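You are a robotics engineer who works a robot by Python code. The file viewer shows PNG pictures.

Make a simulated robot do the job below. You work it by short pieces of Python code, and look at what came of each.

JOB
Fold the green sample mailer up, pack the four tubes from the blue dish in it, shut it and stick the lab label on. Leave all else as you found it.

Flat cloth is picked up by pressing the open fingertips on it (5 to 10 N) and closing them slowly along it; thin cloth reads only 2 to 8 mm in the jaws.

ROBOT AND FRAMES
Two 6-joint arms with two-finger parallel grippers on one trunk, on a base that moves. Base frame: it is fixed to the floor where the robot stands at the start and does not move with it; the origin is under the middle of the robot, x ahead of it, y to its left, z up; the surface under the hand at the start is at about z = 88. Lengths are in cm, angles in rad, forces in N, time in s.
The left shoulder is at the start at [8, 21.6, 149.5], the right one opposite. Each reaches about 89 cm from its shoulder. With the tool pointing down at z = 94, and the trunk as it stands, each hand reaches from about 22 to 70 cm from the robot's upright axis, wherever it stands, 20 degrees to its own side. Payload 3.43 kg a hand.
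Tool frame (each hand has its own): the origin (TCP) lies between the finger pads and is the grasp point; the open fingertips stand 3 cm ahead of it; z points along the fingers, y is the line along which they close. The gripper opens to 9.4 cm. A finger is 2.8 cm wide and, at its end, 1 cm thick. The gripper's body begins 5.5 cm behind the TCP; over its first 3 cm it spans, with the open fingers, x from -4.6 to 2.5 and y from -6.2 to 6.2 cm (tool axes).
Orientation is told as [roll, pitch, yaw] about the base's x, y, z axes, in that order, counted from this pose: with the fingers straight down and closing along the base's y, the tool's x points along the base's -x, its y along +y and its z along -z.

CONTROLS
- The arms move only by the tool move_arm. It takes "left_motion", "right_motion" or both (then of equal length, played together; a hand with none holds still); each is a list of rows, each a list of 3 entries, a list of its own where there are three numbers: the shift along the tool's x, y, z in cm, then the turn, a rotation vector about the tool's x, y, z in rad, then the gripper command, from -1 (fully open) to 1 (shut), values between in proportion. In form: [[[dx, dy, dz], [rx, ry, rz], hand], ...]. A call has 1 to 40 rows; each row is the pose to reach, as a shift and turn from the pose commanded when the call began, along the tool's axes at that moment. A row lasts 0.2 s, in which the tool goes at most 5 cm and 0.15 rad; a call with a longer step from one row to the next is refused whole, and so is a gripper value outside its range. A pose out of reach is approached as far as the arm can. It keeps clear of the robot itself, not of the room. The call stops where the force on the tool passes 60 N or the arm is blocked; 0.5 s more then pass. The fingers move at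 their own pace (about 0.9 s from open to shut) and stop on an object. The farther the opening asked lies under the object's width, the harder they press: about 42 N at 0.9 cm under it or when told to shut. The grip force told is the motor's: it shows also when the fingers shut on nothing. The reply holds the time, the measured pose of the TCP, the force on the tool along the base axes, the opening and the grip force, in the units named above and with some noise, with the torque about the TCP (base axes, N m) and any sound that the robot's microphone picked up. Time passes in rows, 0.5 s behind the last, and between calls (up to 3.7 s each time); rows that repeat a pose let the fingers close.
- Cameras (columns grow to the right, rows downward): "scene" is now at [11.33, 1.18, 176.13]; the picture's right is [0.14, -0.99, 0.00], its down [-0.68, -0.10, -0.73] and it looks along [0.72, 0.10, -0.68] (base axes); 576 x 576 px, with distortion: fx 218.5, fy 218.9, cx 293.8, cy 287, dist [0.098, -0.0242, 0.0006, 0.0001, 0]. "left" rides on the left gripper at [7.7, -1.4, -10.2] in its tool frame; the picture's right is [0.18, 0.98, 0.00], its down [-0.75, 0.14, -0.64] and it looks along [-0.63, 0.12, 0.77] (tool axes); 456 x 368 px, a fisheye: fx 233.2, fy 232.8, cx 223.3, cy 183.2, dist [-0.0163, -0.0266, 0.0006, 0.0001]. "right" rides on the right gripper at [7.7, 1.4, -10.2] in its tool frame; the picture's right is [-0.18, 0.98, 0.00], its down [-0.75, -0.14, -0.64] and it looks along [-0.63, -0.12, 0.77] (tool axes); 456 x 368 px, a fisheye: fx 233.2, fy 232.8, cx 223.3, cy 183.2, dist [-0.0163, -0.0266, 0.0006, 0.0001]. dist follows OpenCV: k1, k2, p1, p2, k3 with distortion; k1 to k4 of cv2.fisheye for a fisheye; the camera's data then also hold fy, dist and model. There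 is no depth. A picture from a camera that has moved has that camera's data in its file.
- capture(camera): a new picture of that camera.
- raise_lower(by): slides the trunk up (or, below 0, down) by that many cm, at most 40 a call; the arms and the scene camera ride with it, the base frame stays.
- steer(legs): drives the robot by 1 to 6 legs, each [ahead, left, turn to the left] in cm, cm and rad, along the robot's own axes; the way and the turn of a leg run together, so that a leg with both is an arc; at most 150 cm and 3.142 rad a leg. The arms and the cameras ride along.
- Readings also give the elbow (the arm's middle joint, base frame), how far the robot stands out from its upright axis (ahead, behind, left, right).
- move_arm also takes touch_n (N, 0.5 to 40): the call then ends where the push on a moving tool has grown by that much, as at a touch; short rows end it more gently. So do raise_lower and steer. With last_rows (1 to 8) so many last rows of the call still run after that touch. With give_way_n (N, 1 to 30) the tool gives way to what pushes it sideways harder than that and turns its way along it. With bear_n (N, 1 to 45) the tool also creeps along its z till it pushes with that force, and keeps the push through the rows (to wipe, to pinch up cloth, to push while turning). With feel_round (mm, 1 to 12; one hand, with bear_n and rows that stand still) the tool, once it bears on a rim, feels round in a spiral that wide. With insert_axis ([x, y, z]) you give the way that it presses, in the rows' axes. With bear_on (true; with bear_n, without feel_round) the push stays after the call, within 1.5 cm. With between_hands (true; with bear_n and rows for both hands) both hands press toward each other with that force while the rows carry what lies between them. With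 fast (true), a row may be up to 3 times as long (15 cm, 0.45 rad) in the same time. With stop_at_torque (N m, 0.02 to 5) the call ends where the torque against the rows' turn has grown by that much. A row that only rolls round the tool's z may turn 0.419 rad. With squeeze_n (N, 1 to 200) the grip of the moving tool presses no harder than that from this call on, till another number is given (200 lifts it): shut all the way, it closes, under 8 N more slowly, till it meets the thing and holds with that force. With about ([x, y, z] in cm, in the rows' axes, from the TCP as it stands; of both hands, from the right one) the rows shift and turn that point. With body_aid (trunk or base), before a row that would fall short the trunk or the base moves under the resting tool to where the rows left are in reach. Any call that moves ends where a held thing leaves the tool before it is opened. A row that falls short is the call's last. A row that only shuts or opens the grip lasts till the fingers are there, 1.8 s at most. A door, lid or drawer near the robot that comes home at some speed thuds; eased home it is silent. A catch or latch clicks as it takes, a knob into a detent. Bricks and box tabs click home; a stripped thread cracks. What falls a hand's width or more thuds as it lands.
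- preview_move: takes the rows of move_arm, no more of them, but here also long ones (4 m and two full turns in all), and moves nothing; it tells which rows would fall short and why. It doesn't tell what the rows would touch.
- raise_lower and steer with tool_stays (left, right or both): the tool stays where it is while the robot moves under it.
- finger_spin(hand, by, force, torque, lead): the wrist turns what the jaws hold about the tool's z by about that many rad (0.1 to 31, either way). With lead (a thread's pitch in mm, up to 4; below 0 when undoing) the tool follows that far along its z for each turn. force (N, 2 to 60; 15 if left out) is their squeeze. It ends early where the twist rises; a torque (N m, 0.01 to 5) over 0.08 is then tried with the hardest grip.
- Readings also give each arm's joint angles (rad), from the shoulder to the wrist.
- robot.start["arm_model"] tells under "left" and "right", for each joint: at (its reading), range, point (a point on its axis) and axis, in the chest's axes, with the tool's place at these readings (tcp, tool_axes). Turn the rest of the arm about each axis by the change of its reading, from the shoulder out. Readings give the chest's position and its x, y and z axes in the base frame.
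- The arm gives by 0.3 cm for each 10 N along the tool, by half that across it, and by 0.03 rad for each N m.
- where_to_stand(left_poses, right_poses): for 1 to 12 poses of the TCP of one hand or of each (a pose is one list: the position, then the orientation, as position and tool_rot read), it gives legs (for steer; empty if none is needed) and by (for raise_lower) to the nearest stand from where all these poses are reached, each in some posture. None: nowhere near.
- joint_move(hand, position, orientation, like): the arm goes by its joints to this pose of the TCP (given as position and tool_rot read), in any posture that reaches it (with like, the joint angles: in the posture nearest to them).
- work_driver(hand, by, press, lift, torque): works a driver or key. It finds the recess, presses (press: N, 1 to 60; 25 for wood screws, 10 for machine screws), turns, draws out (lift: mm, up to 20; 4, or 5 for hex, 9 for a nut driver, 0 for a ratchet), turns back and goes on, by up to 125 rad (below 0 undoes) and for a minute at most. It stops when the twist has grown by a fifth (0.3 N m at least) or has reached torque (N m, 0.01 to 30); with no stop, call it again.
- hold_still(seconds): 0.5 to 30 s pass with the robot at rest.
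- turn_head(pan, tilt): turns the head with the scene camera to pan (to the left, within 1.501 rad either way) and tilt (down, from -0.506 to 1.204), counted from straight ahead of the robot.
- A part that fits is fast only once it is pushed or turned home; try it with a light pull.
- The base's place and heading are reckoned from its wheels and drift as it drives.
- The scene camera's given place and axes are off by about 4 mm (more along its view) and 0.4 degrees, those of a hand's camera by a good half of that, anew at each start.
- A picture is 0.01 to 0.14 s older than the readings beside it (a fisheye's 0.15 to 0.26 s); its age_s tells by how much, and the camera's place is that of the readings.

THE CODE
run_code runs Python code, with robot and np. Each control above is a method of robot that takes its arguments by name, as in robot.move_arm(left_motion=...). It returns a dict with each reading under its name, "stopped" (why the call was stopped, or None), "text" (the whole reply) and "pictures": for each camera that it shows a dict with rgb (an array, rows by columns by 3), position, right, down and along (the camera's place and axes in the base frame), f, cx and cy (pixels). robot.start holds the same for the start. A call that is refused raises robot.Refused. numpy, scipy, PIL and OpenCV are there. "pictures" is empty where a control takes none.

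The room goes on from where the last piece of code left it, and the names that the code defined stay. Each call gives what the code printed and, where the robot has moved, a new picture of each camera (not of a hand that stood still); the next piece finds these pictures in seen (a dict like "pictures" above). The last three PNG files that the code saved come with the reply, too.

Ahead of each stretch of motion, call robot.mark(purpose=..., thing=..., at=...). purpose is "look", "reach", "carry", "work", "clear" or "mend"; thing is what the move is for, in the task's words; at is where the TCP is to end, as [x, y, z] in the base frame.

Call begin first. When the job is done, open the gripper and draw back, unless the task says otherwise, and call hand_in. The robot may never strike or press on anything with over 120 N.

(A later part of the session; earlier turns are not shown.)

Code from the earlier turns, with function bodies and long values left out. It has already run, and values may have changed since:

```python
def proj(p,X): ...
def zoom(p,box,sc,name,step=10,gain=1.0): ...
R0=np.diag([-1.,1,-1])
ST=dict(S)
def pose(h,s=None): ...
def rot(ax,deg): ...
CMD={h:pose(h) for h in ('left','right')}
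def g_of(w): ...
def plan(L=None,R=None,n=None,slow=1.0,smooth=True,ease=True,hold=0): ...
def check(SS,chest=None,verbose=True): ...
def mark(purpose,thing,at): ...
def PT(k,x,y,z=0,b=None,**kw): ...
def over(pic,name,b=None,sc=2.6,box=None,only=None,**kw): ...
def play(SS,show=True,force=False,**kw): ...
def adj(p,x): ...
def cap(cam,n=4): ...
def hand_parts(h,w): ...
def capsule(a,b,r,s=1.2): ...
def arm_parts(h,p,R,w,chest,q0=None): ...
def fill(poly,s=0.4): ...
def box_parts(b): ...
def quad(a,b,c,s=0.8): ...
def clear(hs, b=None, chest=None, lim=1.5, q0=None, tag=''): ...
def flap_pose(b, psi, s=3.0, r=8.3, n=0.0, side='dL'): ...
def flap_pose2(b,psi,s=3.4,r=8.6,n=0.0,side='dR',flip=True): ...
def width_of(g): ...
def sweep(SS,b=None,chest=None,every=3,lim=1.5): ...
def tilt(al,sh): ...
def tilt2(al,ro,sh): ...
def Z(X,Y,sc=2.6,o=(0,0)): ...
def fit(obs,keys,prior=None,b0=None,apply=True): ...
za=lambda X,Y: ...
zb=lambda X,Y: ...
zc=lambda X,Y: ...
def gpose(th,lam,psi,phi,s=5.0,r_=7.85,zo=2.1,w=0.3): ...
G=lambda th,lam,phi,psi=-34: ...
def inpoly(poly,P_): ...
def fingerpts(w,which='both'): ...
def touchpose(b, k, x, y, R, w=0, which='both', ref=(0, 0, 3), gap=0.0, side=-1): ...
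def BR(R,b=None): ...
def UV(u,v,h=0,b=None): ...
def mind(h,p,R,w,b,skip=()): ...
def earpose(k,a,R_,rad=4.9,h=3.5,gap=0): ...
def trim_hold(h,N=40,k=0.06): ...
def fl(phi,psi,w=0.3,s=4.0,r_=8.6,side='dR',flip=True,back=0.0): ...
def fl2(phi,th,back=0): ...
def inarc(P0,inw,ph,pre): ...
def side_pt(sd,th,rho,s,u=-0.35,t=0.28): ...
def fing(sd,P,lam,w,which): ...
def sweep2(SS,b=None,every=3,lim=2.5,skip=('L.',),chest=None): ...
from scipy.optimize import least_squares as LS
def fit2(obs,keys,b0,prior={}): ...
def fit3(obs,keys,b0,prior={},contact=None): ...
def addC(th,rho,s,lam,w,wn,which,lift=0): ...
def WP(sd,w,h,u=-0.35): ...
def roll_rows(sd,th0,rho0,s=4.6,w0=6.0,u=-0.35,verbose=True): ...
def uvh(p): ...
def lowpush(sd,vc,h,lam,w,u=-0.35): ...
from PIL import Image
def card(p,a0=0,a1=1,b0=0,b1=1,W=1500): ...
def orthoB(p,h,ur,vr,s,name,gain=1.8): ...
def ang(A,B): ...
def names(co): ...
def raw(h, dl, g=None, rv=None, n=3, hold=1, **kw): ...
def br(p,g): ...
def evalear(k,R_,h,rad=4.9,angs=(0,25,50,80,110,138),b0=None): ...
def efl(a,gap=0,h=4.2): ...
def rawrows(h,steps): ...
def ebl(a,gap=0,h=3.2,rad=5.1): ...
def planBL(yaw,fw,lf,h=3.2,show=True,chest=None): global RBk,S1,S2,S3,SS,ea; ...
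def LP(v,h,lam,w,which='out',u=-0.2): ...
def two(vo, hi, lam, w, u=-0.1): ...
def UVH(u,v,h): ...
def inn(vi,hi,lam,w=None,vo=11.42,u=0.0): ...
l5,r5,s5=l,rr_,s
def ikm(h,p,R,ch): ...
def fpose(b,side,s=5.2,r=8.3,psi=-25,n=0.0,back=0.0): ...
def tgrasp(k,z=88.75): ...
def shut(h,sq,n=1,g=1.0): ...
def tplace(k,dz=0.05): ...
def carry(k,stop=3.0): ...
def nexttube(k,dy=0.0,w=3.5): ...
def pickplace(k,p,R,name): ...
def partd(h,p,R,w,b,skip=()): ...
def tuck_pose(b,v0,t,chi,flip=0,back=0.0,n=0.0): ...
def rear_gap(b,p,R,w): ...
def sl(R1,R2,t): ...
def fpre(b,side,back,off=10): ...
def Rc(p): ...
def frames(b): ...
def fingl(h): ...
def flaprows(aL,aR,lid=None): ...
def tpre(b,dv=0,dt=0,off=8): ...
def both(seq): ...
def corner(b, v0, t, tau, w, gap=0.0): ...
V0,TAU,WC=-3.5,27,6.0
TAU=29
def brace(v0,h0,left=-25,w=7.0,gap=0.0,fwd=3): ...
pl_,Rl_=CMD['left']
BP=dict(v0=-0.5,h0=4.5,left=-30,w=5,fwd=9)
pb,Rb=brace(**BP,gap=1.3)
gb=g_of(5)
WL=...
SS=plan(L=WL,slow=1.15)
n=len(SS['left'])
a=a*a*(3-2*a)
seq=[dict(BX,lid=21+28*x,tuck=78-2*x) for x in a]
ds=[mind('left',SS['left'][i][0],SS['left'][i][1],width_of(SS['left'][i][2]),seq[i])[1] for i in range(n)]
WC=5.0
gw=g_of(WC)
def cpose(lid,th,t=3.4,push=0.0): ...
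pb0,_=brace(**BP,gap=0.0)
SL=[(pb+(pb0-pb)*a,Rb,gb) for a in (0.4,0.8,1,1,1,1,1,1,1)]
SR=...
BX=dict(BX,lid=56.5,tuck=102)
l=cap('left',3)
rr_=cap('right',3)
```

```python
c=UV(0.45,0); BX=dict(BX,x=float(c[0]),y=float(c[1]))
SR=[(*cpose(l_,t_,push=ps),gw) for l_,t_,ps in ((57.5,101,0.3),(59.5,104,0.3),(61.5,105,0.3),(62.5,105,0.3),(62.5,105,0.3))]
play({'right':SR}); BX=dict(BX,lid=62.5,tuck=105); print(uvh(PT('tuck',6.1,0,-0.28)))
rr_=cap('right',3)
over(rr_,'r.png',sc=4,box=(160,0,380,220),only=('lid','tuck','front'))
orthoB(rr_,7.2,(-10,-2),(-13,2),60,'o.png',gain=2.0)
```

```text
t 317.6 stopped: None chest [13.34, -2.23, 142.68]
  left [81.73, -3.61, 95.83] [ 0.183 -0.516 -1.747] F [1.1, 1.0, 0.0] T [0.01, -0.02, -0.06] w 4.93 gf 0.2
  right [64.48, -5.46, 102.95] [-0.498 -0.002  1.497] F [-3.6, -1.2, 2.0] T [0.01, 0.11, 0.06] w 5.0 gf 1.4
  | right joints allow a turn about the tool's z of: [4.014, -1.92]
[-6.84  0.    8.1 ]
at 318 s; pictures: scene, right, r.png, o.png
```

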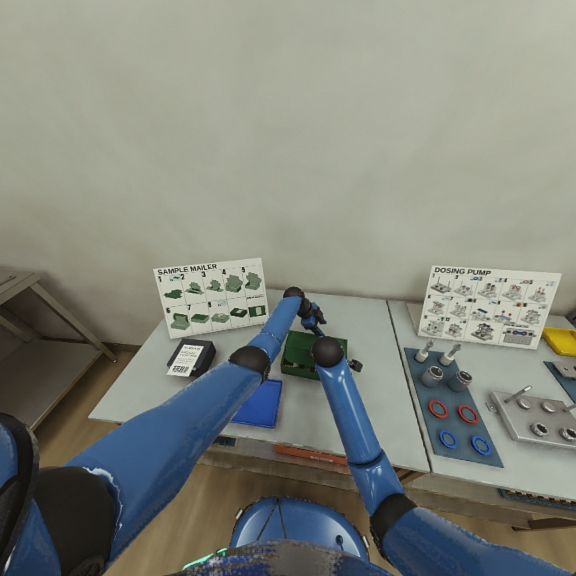

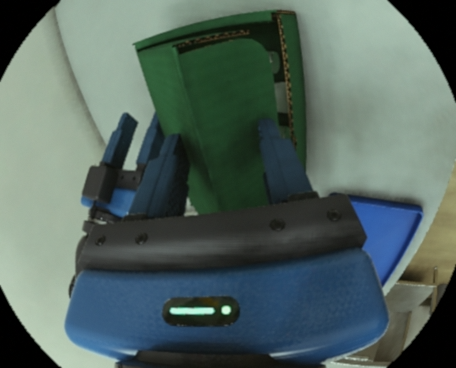

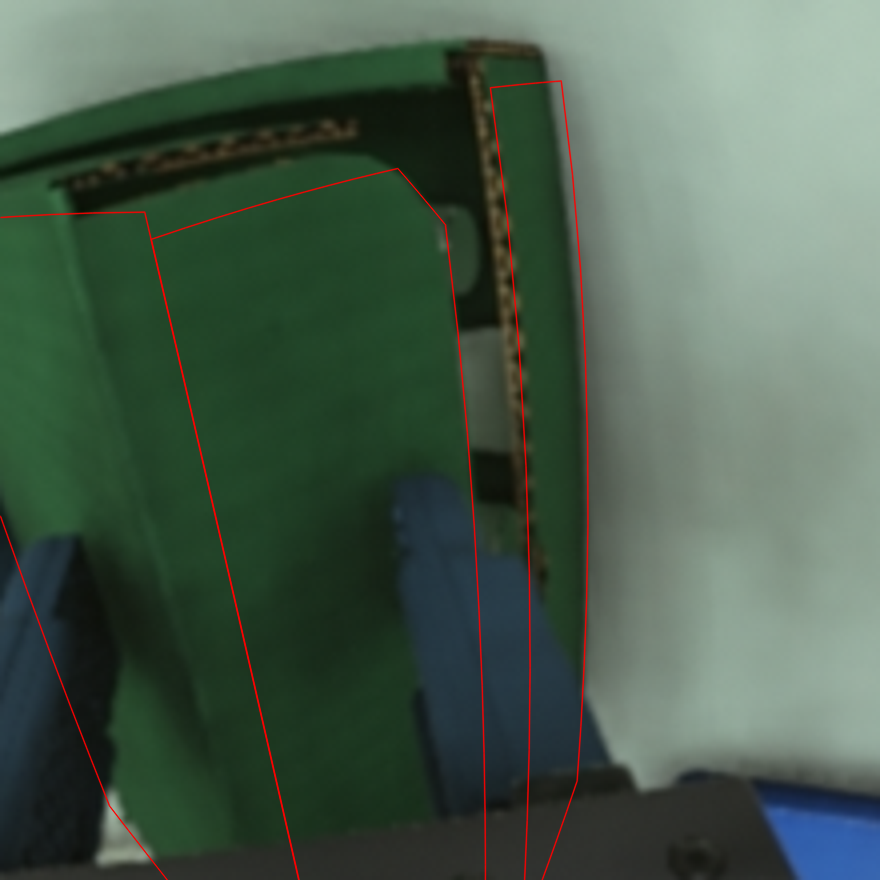

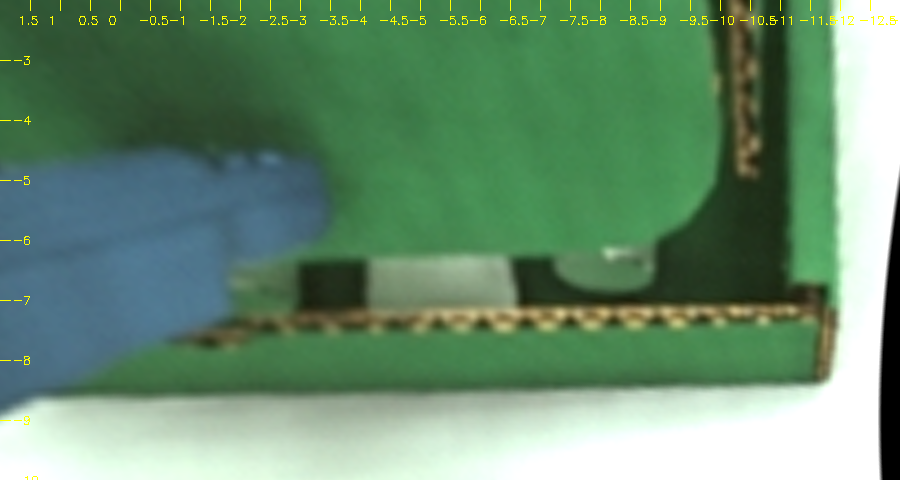

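```python
def px(X,Y,box=(160,0),sc=4): return (X/sc+box[0]-0.5+2.2,Y/sc+box[1]-0.5+1.5)
r9=rr_
def fitlid(pic,b0,pts,lines,keys,prior={}):
    def fun(x):
        b=dict(b0,**dict(zip(keys,x))); r=[]
        for uv,k,xyz in pts: r+=list(np.ravel(proj(pic,PT(k,*xyz,b=b)))-np.array(uv))
        for uv,k,a,c in lines:
            L=proj(pic,np.linspace(PT(k,*a,b=b),PT(k,*c,b=b),400)); i=np.argmin(np.linalg.norm(L-uv,axis=1)); j=min(i+1,399); d=L[j]-L[j-1]; d/=np.linalg.norm(d)
            e=np.array(uv)-L[i]; r.append(d[0]*e[1]-d[1]*e[0])
        for k,s_ in prior.items(): r.append((b[k]-b0[k])/s_)
        return np.array(r)
    s_=LS(fun,[b0[k] for k in keys],diff_step=None); print({k:round(float(v),2) for k,v in zip(keys,s_.x)},np.round(s_.fun,1)); return dict(b0,**dict(zip(keys,s_.x)))
pts=[(px(475,62),'front',(6.8,11.05,-0.14)),(px(357,128),'dR',(5.85,11.73,-0.14))]
lines=[(px(500,270),'front',(6.8,11.05,-0.14),(6.8,-11,-0.14)),(px(521,480),'front',(6.8,11.05,-0.14),(6.8,-11,-0.14)),
       (px(452,300),'tuck',(6.1,-9,-0.28),(6.1,9,-0.28)),(px(472,480),'tuck',(6.1,-9,-0.28),(6.1,9,-0.28)),
       (px(70,230),'tuck',(0,-10,-0.28),(0,9,-0.28)),(px(155,560),'tuck',(0,-10,-0.28),(0,9,-0.28)),(px(225,820),'tuck',(0,-10,-0.28),(0,9,-0.28))]
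bf=fitlid(r9,BX,pts,lines,('x','y','yaw','lid','tuck'),{'y':0.3,'yaw':1})
print(uvh(PT('tuck',6.1,0,-0.28,b=bf)),uvh(PT('front',6.8,0,0,b=bf)))
p,R=pose('right'); yf=R[:,1]*np.sign(-R[0,1]); print('front tip on tuck',(np.linalg.inv(frames(bf)['tuck'])@np.r_[p+yf*2.5+R[:,2]*3,1]).round(2),'rear',rear_gap(bf,p,R,5.0))
```

```text
{'x': 70.48, 'y': -2.48, 'yaw': -4.54, 'lid': 59.04, 'tuck': 100.04} [ 1.2  2.3 -2.5 -1.7  1.1 -0.7  0.5 -0.5 -0.3  0.4  0.9 -0.7  0.1]
[-7.09 -0.2   9.17] [-7.17 -0.2   6.8 ]
front tip on tuck [ 4.28 -3.44 -0.27  1.  ] rear (np.float64(11.5), np.float64(-0.15))
at 318 s; pictures: none, as the robot has not moved
```

```python
BX=bf
def cpose(lid,th,t=4.3,push=0.0,w=5.0):
    b=dict(BX,lid=lid,tuck=th); p,R=corner(b,V0,t,TAU,w,gap=-0.12); return p-frames(b)['lid'][:3,0]*push,R
print(CMD['right'][0],pose('right')[0],cpose(59.04,100)[0])
for lid,th in ((59,100),(62,105),(65,106),(70,105)):
    b=dict(BX,lid=lid,tuck=th); p,R=cpose(lid,th); print(lid,th,p.round(2),rear_gap(b,p,R,5.0),uvh(PT('tuck',6.1,0,-0.28,b=b)))
```

```text
[ 64.79188206  -5.3377632  102.71834016] [ 64.48  -5.46 102.95] [ 64.40866267  -5.5100301  102.95376295]
59 100 [ 64.41  -5.51 102.96] (np.float64(11.6), np.float64(-0.15)) [-7.23  0.    9.18]
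62 105 [ 64.57  -5.52 102.09] (np.float64(11.0), np.float64(-0.23)) [-6.83  0.    8.23]
65 106 [ 64.5   -5.52 101.34] (np.float64(10.7), np.float64(-0.35)) [-6.78 -0.    7.45]
70 105 [ 64.27  -5.5  100.12] (np.float64(10.4), np.float64(-0.63)) [-6.88  0.    6.22]
at 318 s; pictures: none, as the robot has not moved
```

```python
eu=UV(1,0)-UV(0,0); ev=UV(0,1)-UV(0,0)
c0,Rr=CMD['right']; m0=pose('right')[0]
S=[(c0+(cpose(l_,t_)[0]-m0)*[1,0,1]+eu*e_,Rr,gw) for l_,t_,e_ in ((60.5,103,0.08),(62.5,105,0.14),(64.5,106,0.14),(65,106,0.14))]
play({'right':S})
rr_=cap('right',3); b=dict(BX,lid=65,tuck=106)
over(rr_,'r.png',b=b,sc=4,box=(160,0,380,220),only=('lid','tuck','front','dR'))
orthoB(rr_,6.8,(-10,-2),(-13,2),60,'o.png',gain=2.0)
```

```text
t 319.0 stopped: None chest [13.34, -2.2, 142.68]
  left [81.74, -3.61, 95.84] [ 0.183 -0.516 -1.747] F [1.6, 0.0, 1.7] T [0.0, 0.04, -0.03] w 4.93 gf 0.1
  right [64.68, -5.46, 101.17] [-0.503  0.     1.494] F [-3.0, -1.0, 1.0] T [0.0, 0.03, 0.07] w 5.05 gf 2.6
  | right joints allow a turn about the tool's z of: [4.014, -1.92]
at 319 s; pictures: scene, right, r.png, o.png
```

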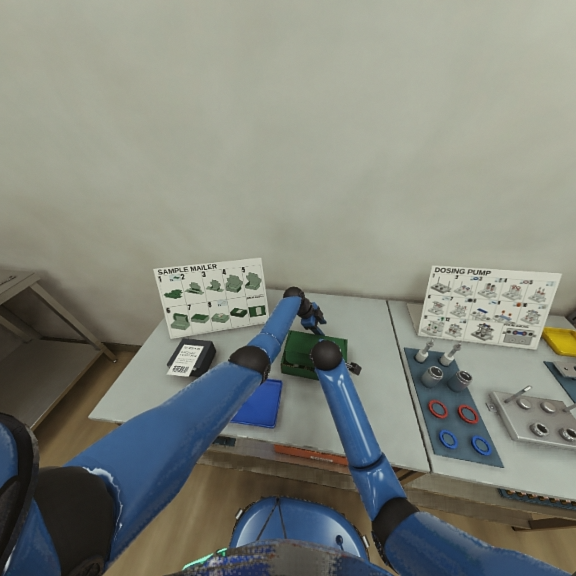

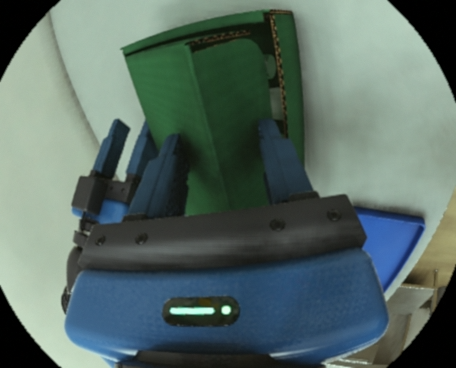

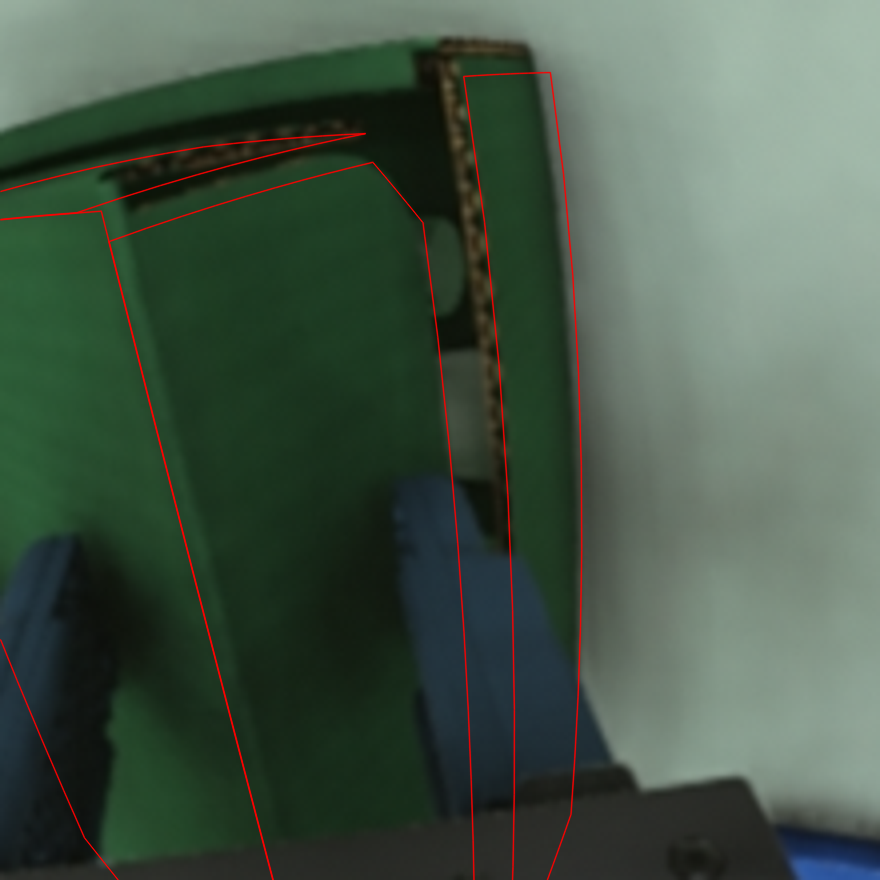

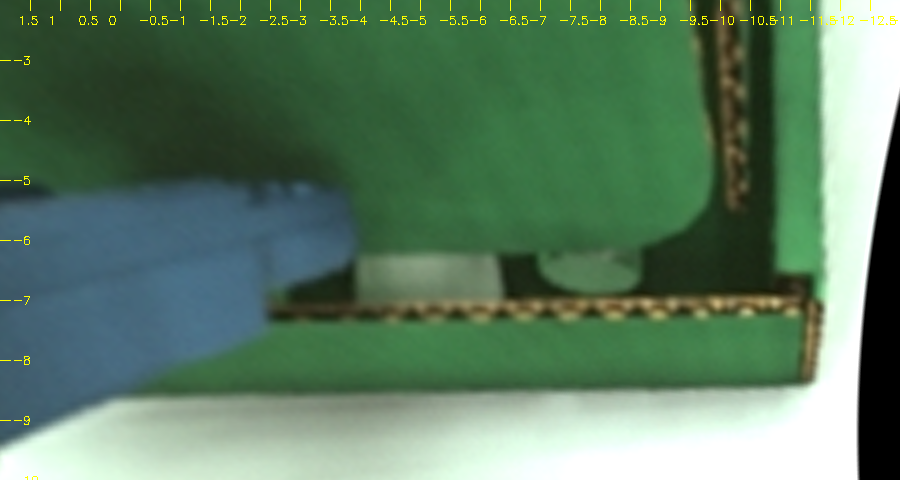

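```python
c0,Rr=CMD['right']; m0=cpose(65,106)[0]
S=[(c0+(cpose(l_,t_)[0]-m0)*[1,0,1],Rr,gw) for l_,t_ in ((66.5,106),(68,106),(69.5,105.5),(70.7,105))]
r=play({'right':S},touch_n=7)
rr_=cap('right',3); b=dict(BX,lid=70.7,tuck=105)
over(rr_,'r.png',b=b,sc=4,box=(160,0,380,220),only=('lid','tuck','front','dR'))
orthoB(rr_,6.8,(-10,-2),(-13,2),60,'o.png',gain=2.0)
```

```text
t 320.3 stopped: None chest [13.34, -2.22, 142.68]
  left [81.73, -3.61, 95.84] [ 0.183 -0.516 -1.747] F [2.6, 0.4, 1.5] T [0.04, 0.0, -0.02] w 4.91 gf 0.2
  right [64.51, -5.42, 99.97] [-5.080e-01 -1.000e-03  1.491e+00] F [-2.5, 0.1, 3.6] T [-0.08, -0.05, 0.06] w 5.07 gf 3.2
  | right joints allow a turn about the tool's z of: [4.014, -1.92]
at 320 s; pictures: scene, right, r.png, o.png
```

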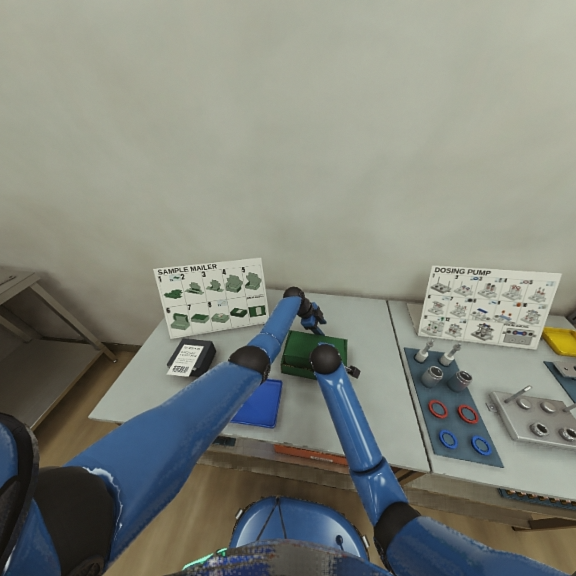

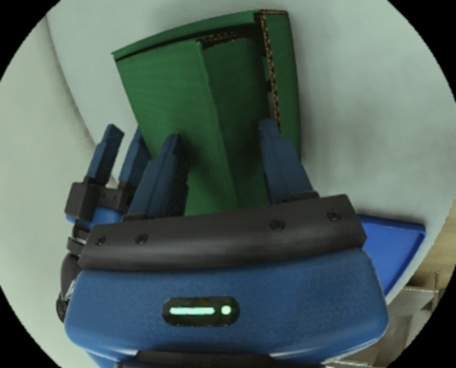

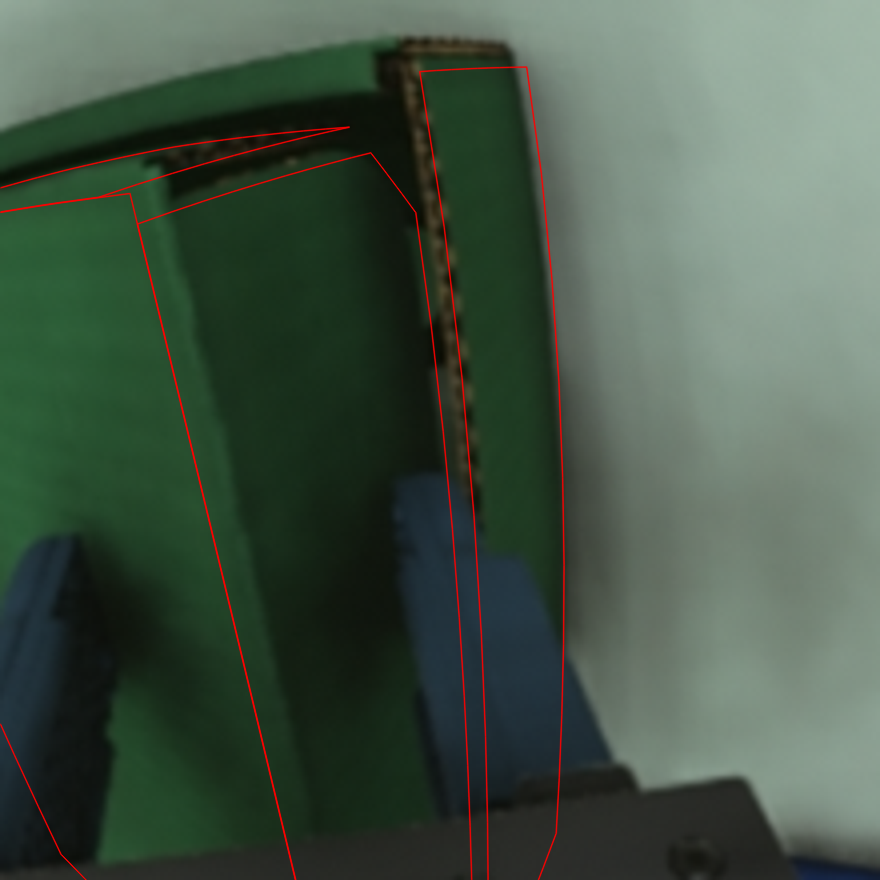

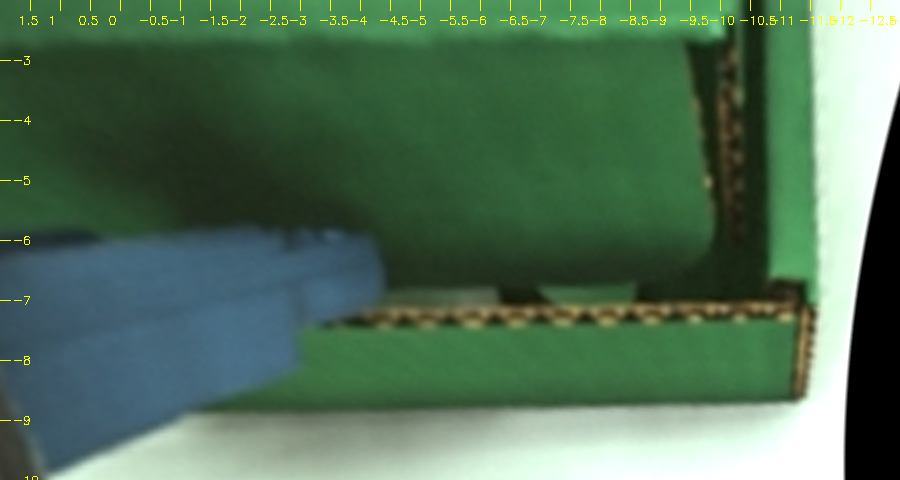

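```python
def rearpose(u,h,tau,w=5.0,v=V0):
    R=BR(rot('y',-tau)@rot('z',90)@R0); yf=R[:,1]*np.sign(-R[0,1]); return UVH(u,v,h)+yf*w/2-R[:,2]*3,R
def tips(p,R,w):
    yf=R[:,1]*np.sign(-R[0,1]); return uvh(p-yf*w/2+R[:,2]*3),uvh(p+yf*w/2+R[:,2]*3),uvh(p+yf*(w/2+1)+R[:,2]*3)
print(tips(*pose('right'),5.05),tips(*CMD['right'],5.0))
u0,v0_,h0_=tips(*CMD['right'],5.0)[0]
S=[(*rearpose(u0+du,h0_+dh,tau,v=v0_),gw) for du,dh,tau in ((-0.25,-0.15,27.5),(-0.7,-0.35,25),(-1.3,-0.7,23),(-1.8,-1.2,21),(-1.95,-1.8,21),(-2.0,-2.3,21))]
for a,b_,g_ in S: print(tips(a,b_,5.0))
check({'right':S})
```

```text
(array([-2.06, -3.4 , 10.3 ]), array([-6.47, -3.4 ,  7.84]), array([-7.34, -3.4 ,  7.35])) (array([-1.89, -3.32, 10.03]), array([-6.26, -3.31,  7.6 ]), array([-7.13, -3.31,  7.12]))
(array([-2.14, -3.32,  9.88]), array([-6.58, -3.32,  7.57]), array([-7.46, -3.32,  7.11]))
(array([-2.59, -3.32,  9.68]), array([-7.12, -3.32,  7.57]), array([-8.03, -3.32,  7.14]))
(array([-3.19, -3.32,  9.33]), array([-7.79, -3.32,  7.38]), array([-8.71, -3.32,  6.99]))
(array([-3.69, -3.32,  8.83]), array([-8.36, -3.32,  7.04]), array([-9.29, -3.32,  6.68]))
(array([-3.84, -3.32,  8.23]), array([-8.51, -3.32,  6.44]), array([-9.44, -3.32,  6.08]))
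(array([-3.89, -3.32,  7.73]), array([-8.56, -3.32,  5.94]), array([-9.49, -3.32,  5.58]))
right rows 6 err 0.00 margin 0.29 jump 0.04 elbow 107.3 q [-0.51  0.14  0.    1.85 -0.2  -1.68 -1.04]
at 320 s; pictures: none, as the robot has not moved
```

```python
mark('work','mailer lid',S[-1][0]); r=play({'right':S},touch_n=14)
print(tips(*pose('right'),ST['right_width']))
rr_=cap('right',3); l=cap('left',2); b=dict(BX,lid=86,tuck=94)
over(rr_,'r.png',b=b,sc=3,box=(80,0,380,220),only=('lid','front'))
over(l,'l.png',b=b,sc=2.8,box=(0,0,330,300),only=('lid','back'))
```

```text
t 321.6 stopped: stopped in row 4 (right hand): the held thing left the tool; the commanded pose is now the measured one chest [13.36, -2.22, 142.68]
  left [81.71, -3.62, 95.79] [ 0.183 -0.516 -1.747] F [0.2, 0.3, -0.9] T [0.05, 0.01, 0.02] w 4.94 gf 0.1
  right [63.75, -5.17, 99.78] [-0.422  0.003  1.494] F [-1.3, 0.5, 0.8] T [0.01, 0.01, -0.01] w 5.02 gf 0.4
  | right joints allow a turn about the tool's z of: [4.014, -1.92] | stopped in row 4 (right hand): the held thing left the tool; the commanded pose is now the measured one
(array([-2.98, -3.21,  9.79]), array([-7.56, -3.23,  7.74]), array([-8.47, -3.23,  7.33]))
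at 322 s; pictures: scene, right, r.png, l.png
```

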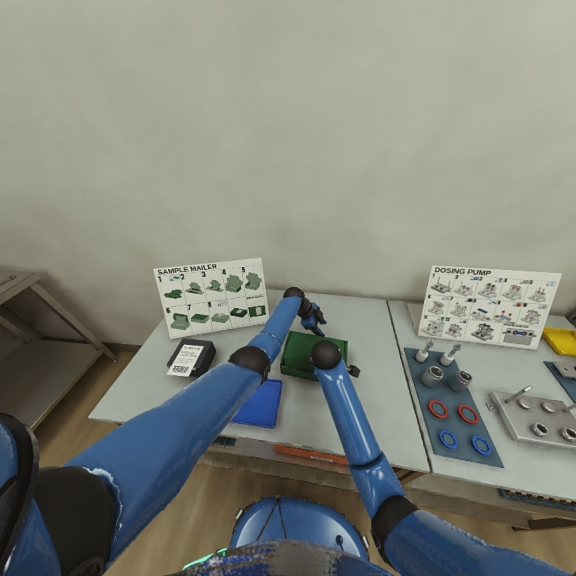

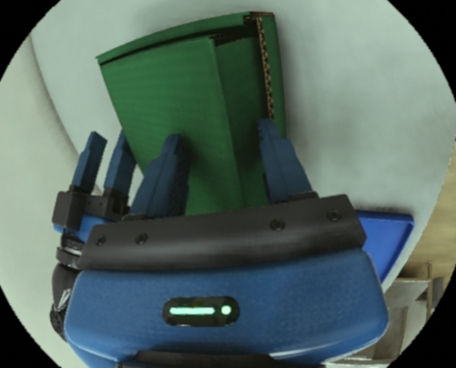

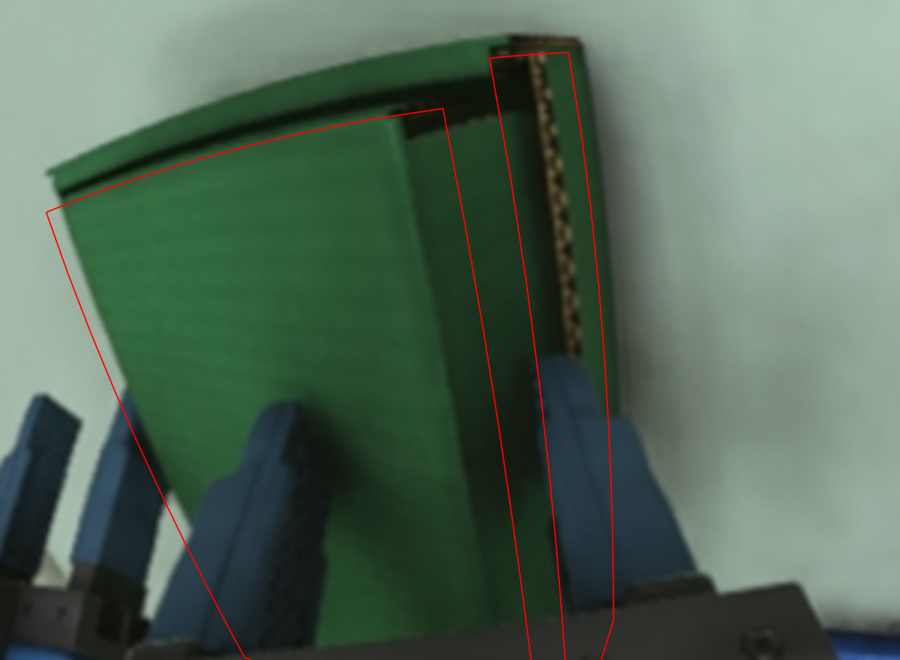

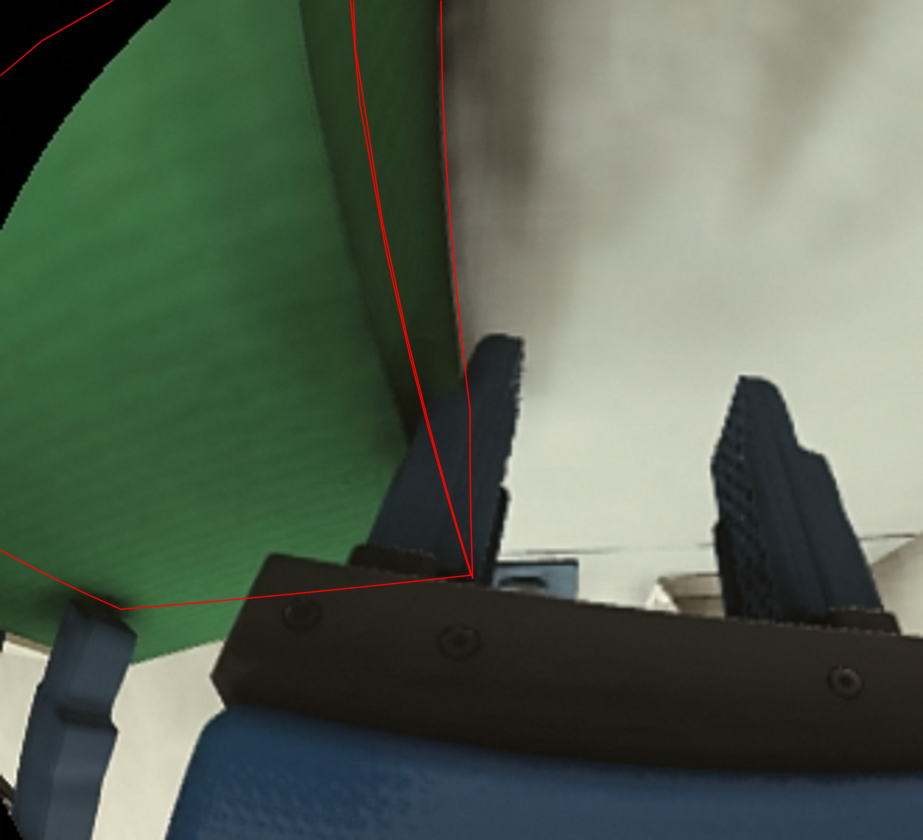

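```python
q=lambda X,Y:px(X,Y,(80,0),3)
pts=[(q(537,57),'front',(6.8,11.05,-0.14)),(q(60,197),'lid',(0,-10.4,-0.28)),(q(400,118),'lid',(14.5,-10.3,-0.28))]
lines=[(q(555,200),'front',(6.8,11.05,-0.14),(6.8,-11,-0.14)),(q(572,340),'front',(6.8,11.05,-0.14),(6.8,-11,-0.14)),
       (q(430,280),'tuck',(0,-10,-0.28),(0,9,-0.28)),(q(490,610),'tuck',(0,-10,-0.28),(0,9,-0.28)),(q(127,385),'lid',(0,-10,-0.28),(0,9,-0.28)),(q(190,530),'lid',(0,-10,-0.28),(0,9,-0.28))]
bf=fitlid(rr_,dict(BX,lid=76,tuck=100),pts,lines,('x','y','yaw','lid'),{'y':0.3,'yaw':2})
BX=bf; print(tips(*pose('right'),5.02),rear_gap(BX,*pose('right'),5.02))
```

```text
{'x': 69.66, 'y': -2.39, 'yaw': -5.3, 'lid': 75.6} [ 1.  -1.  -4.8  0.1 -4.2  2.1  1.7  0.5  4.   1.7 -3.7 -3.2  0.3 -0.4]
(array([-2.11, -3.27,  9.79]), array([-6.69, -3.34,  7.74]), array([-7.6 , -3.36,  7.33])) (np.float64(10.0), np.float64(-0.16))
at 322 s; pictures: none, as the robot has not moved
```

```python
u0,v0_,h0_=tips(*CMD['right'],5.02)[0]
S=[(*rearpose(u0+du,h0_+dh,tau,w=w,v=v0_),g_of(w)) for du,dh,tau,w in ((0,-0.05,23.5,5.7),(-0.03,-0.12,23,6.5),(-0.06,-0.2,22.5,7.2),(-0.08,-0.3,22,7.6),(-0.1,-0.4,22,7.6))]
r=play({'right':S}); print(tips(*pose('right'),ST['right_width']))
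if not r['stopped']:
    S=[(*rearpose(u,h,22,w=7.6,v=v0_),g_of(7.6)) for u,h in ((-2.28,8.9),(-2.35,8.4),(-2.4,7.9),(-2.42,7.5),(-2.43,7.25))]
    r=play({'right':S},touch_n=14); print(tips(*pose('right'),ST['right_width']))
rr_=cap('right',3); l=cap('left',2); b=dict(BX,lid=91,tuck=90)
over(rr_,'r.png',b=b,sc=3,box=(60,0,380,220),only=('lid','front'))
over(l,'l.png',b=b,sc=2.8,box=(0,0,330,300),only=('lid','back'))
```

```text
t 322.9 stopped: None chest [13.49, -2.12, 142.64]
  left [81.69, -3.58, 95.81] [ 0.183 -0.516 -1.747] F [0.1, -0.1, 0.5] T [0.0, 0.0, 0.0] w 4.94 gf 0.0
  right [62.48, -5.18, 98.99] [-0.387  0.003  1.476] F [2.1, -0.5, 2.0] T [-0.02, -0.11, -0.02] w 7.65 gf 0.9
  | right joints allow a turn about the tool's z of: [4.014, -1.92]
(array([-2.22, -3.46,  9.38]), array([-9.3 , -3.45,  6.49]), array([-10.23,  -3.45,   6.11]))
t 324.2 stopped: None chest [13.45, -2.14, 142.64]
  left [81.66, -3.6, 95.83] [ 0.183 -0.516 -1.747] F [-0.4, 0.0, 0.8] T [-0.02, -0.01, -0.02] w 4.94 gf 0.1
  right [62.14, -5.01, 97.0] [-0.385  0.003  1.476] F [0.4, 0.4, 2.2] T [0.02, -0.06, -0.01] w 7.65 gf 0.2
  | right joints allow a turn about the tool's z of: [4.014, -1.92]
(array([-2.57, -3.32,  7.38]), array([-9.66, -3.31,  4.5 ]), array([-10.59,  -3.31,   4.13]))
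at 324 s; pictures: scene, right, r.png, l.png
```

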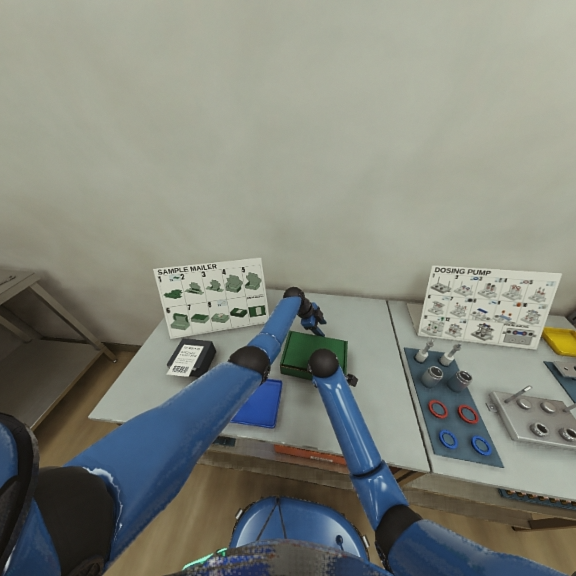

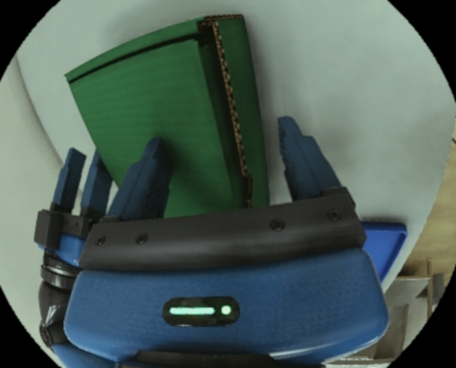

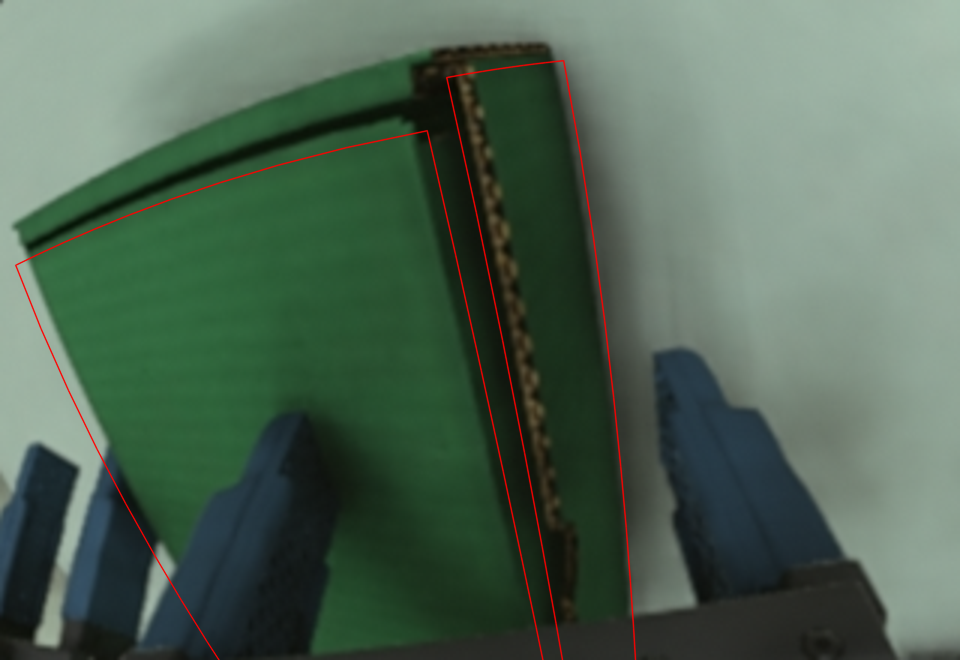

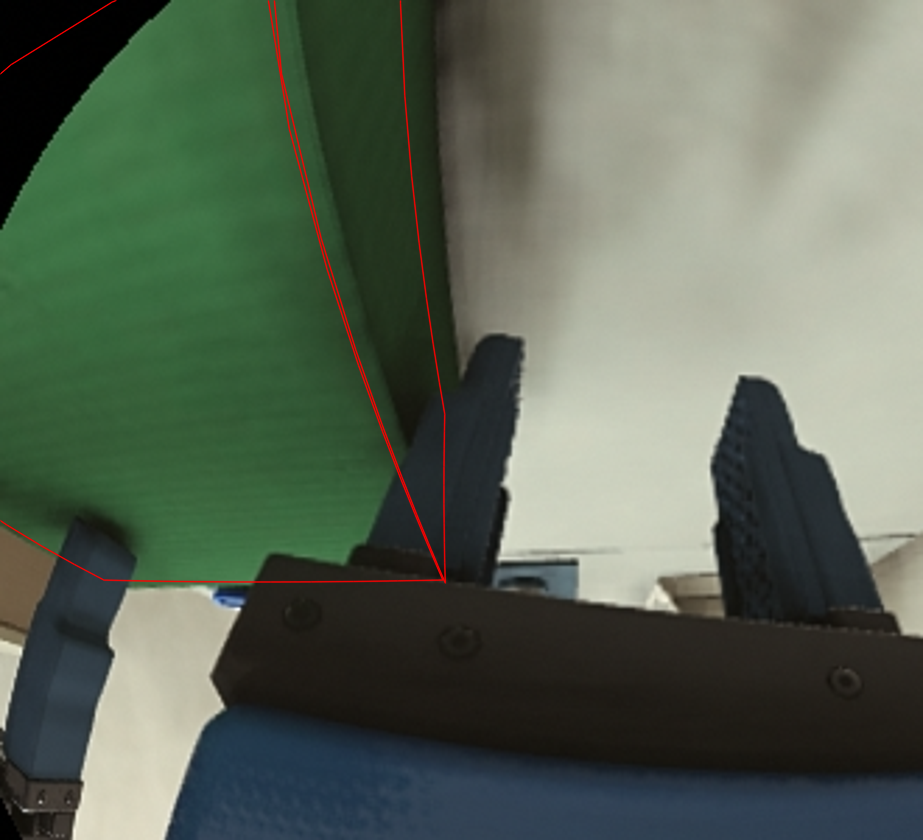

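```python
S=[(*rearpose(-2.43,h,22,w=7.6,v=v0_),g_of(7.6)) for h in (7.05,6.85,6.65,6.5,6.35,6.2)]
r=play({'right':S},touch_n=7); print(tips(*pose('right'),ST['right_width']))
rr_=cap('right',3); l=cap('left',2)
zoom(rr_,(50,0,330,220),3.5,'r.png',20,1.8); zoom(l,(0,0,250,280),3,'l.png',20,1.8)
```

```text
t 326.0 stopped: stopped in row 6 (right hand): the force on the tool changed by as much as was asked; the commanded pose now lies on the row's line, as far along as the tool got chest [13.45, -2.13, 142.64]
  left [81.66, -3.59, 95.83] [ 0.183 -0.516 -1.747] F [-0.3, -0.1, 0.0] T [0.0, 0.01, -0.01] w 4.94 gf 0.0
  right [62.22, -5.09, 96.21] [-0.393  0.002  1.476] F [0.8, 0.2, 0.4] T [0.02, -0.05, 0.01] w 7.64 gf 0.0
  | right joints allow a turn about the tool's z of: [4.014, -1.92] | stopped in row 6 (right hand): the force on the tool changed by as much as was asked; the commanded pose now lies on the row's line, as far along as the tool got
(array([-2.48, -3.39,  6.62]), array([-9.54, -3.38,  3.7 ]), array([-10.46,  -3.38,   3.31]))
at 326 s; pictures: scene, right, r.png, l.png
```

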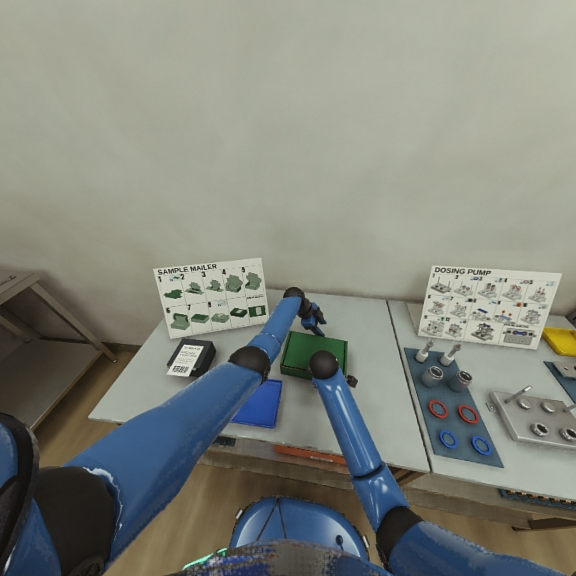

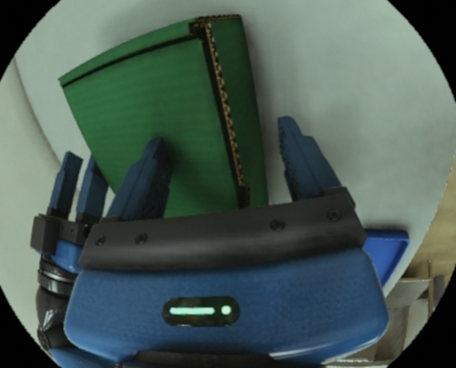

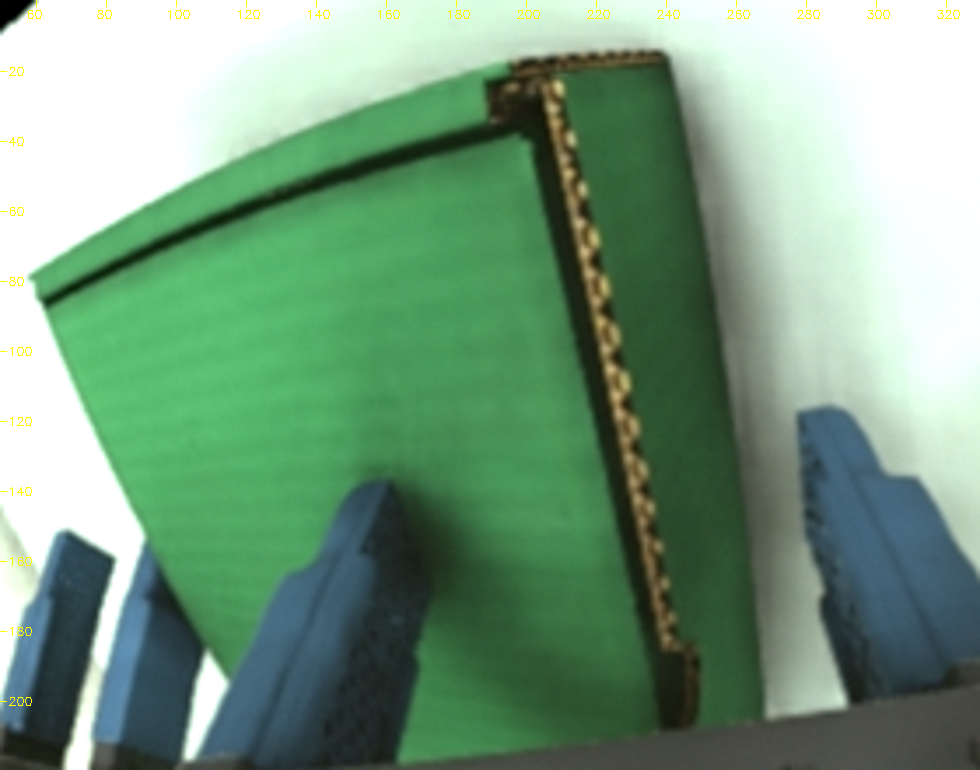

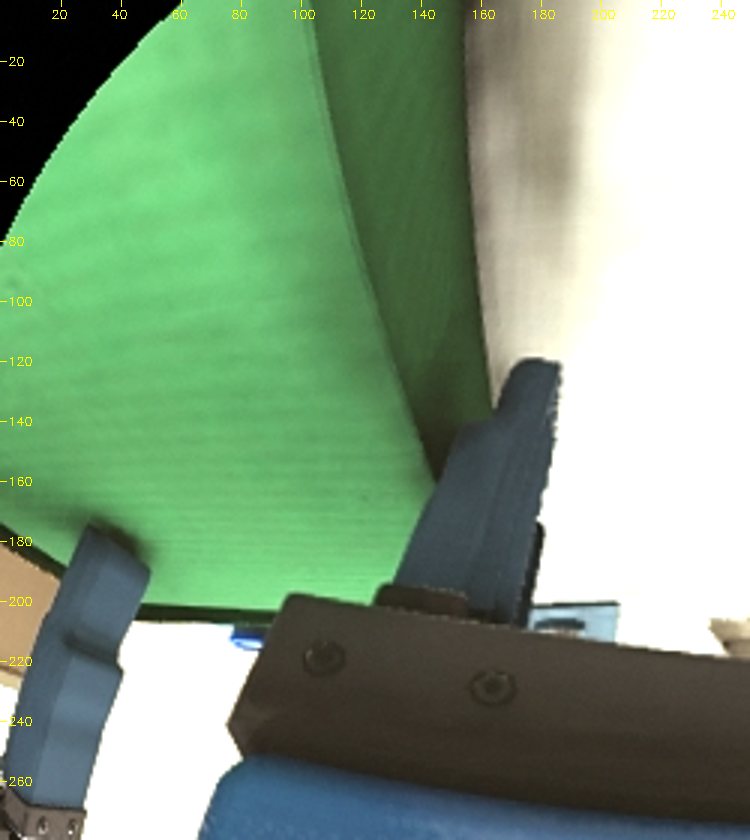

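```python
tgt=np.array([86.5,26,92.5]); c=[]
for k_,v_ in list(globals().items()):
    if isinstance(v_,dict) and 'rgb' in v_ and 'along' in v_:
        uv=np.ravel(proj(v_,tgt)); H,W_=v_['rgb'].shape[:2]
        if 0<uv[0]<W_ and 0<uv[1]<H and (W_>500 or uv[1]<200 or uv[0]>385 or uv[0]<55): c.append((round(float(np.linalg.norm(v_['position']-tgt)),1),k_,uv.round()))
print(sorted(c,key=lambda x:x[0])[:12])
```

```text
[(16.8, 'l6', array([434.,  13.])), (51.7, 'r8', array([423.,  45.])), (55.4, 'r0', array([410., 183.])), (58.4, 'r7', array([247., 121.])), (58.7, 'r1', array([454., 127.])), (59.9, 'r2', array([436., 171.])), (63.8, 'r6', array([247., 112.])), (96.3, 's6', array([251., 305.])), (100.5, 's', array([253., 314.])), (100.5, 's8', array([253., 314.])), (104.4, 's5', array([254., 321.])), (104.5, 'sc_t', array([254., 321.]))]
at 326 s; pictures: none, as the robot has not moved
```

```python
im=Image.fromarray(np.clip(l5['rgb']*1.1,0,255).astype(np.uint8)).crop((300,140,456,250)).rotate(180).resize((156*8,110*8),Image.LANCZOS); im.save('c.png')
Image.fromarray(card(l5,0.3,1.0,0.0,0.5,W=1200)).save('c2.png')
```

```text
at 326 s; pictures: c.png, c2.png
```

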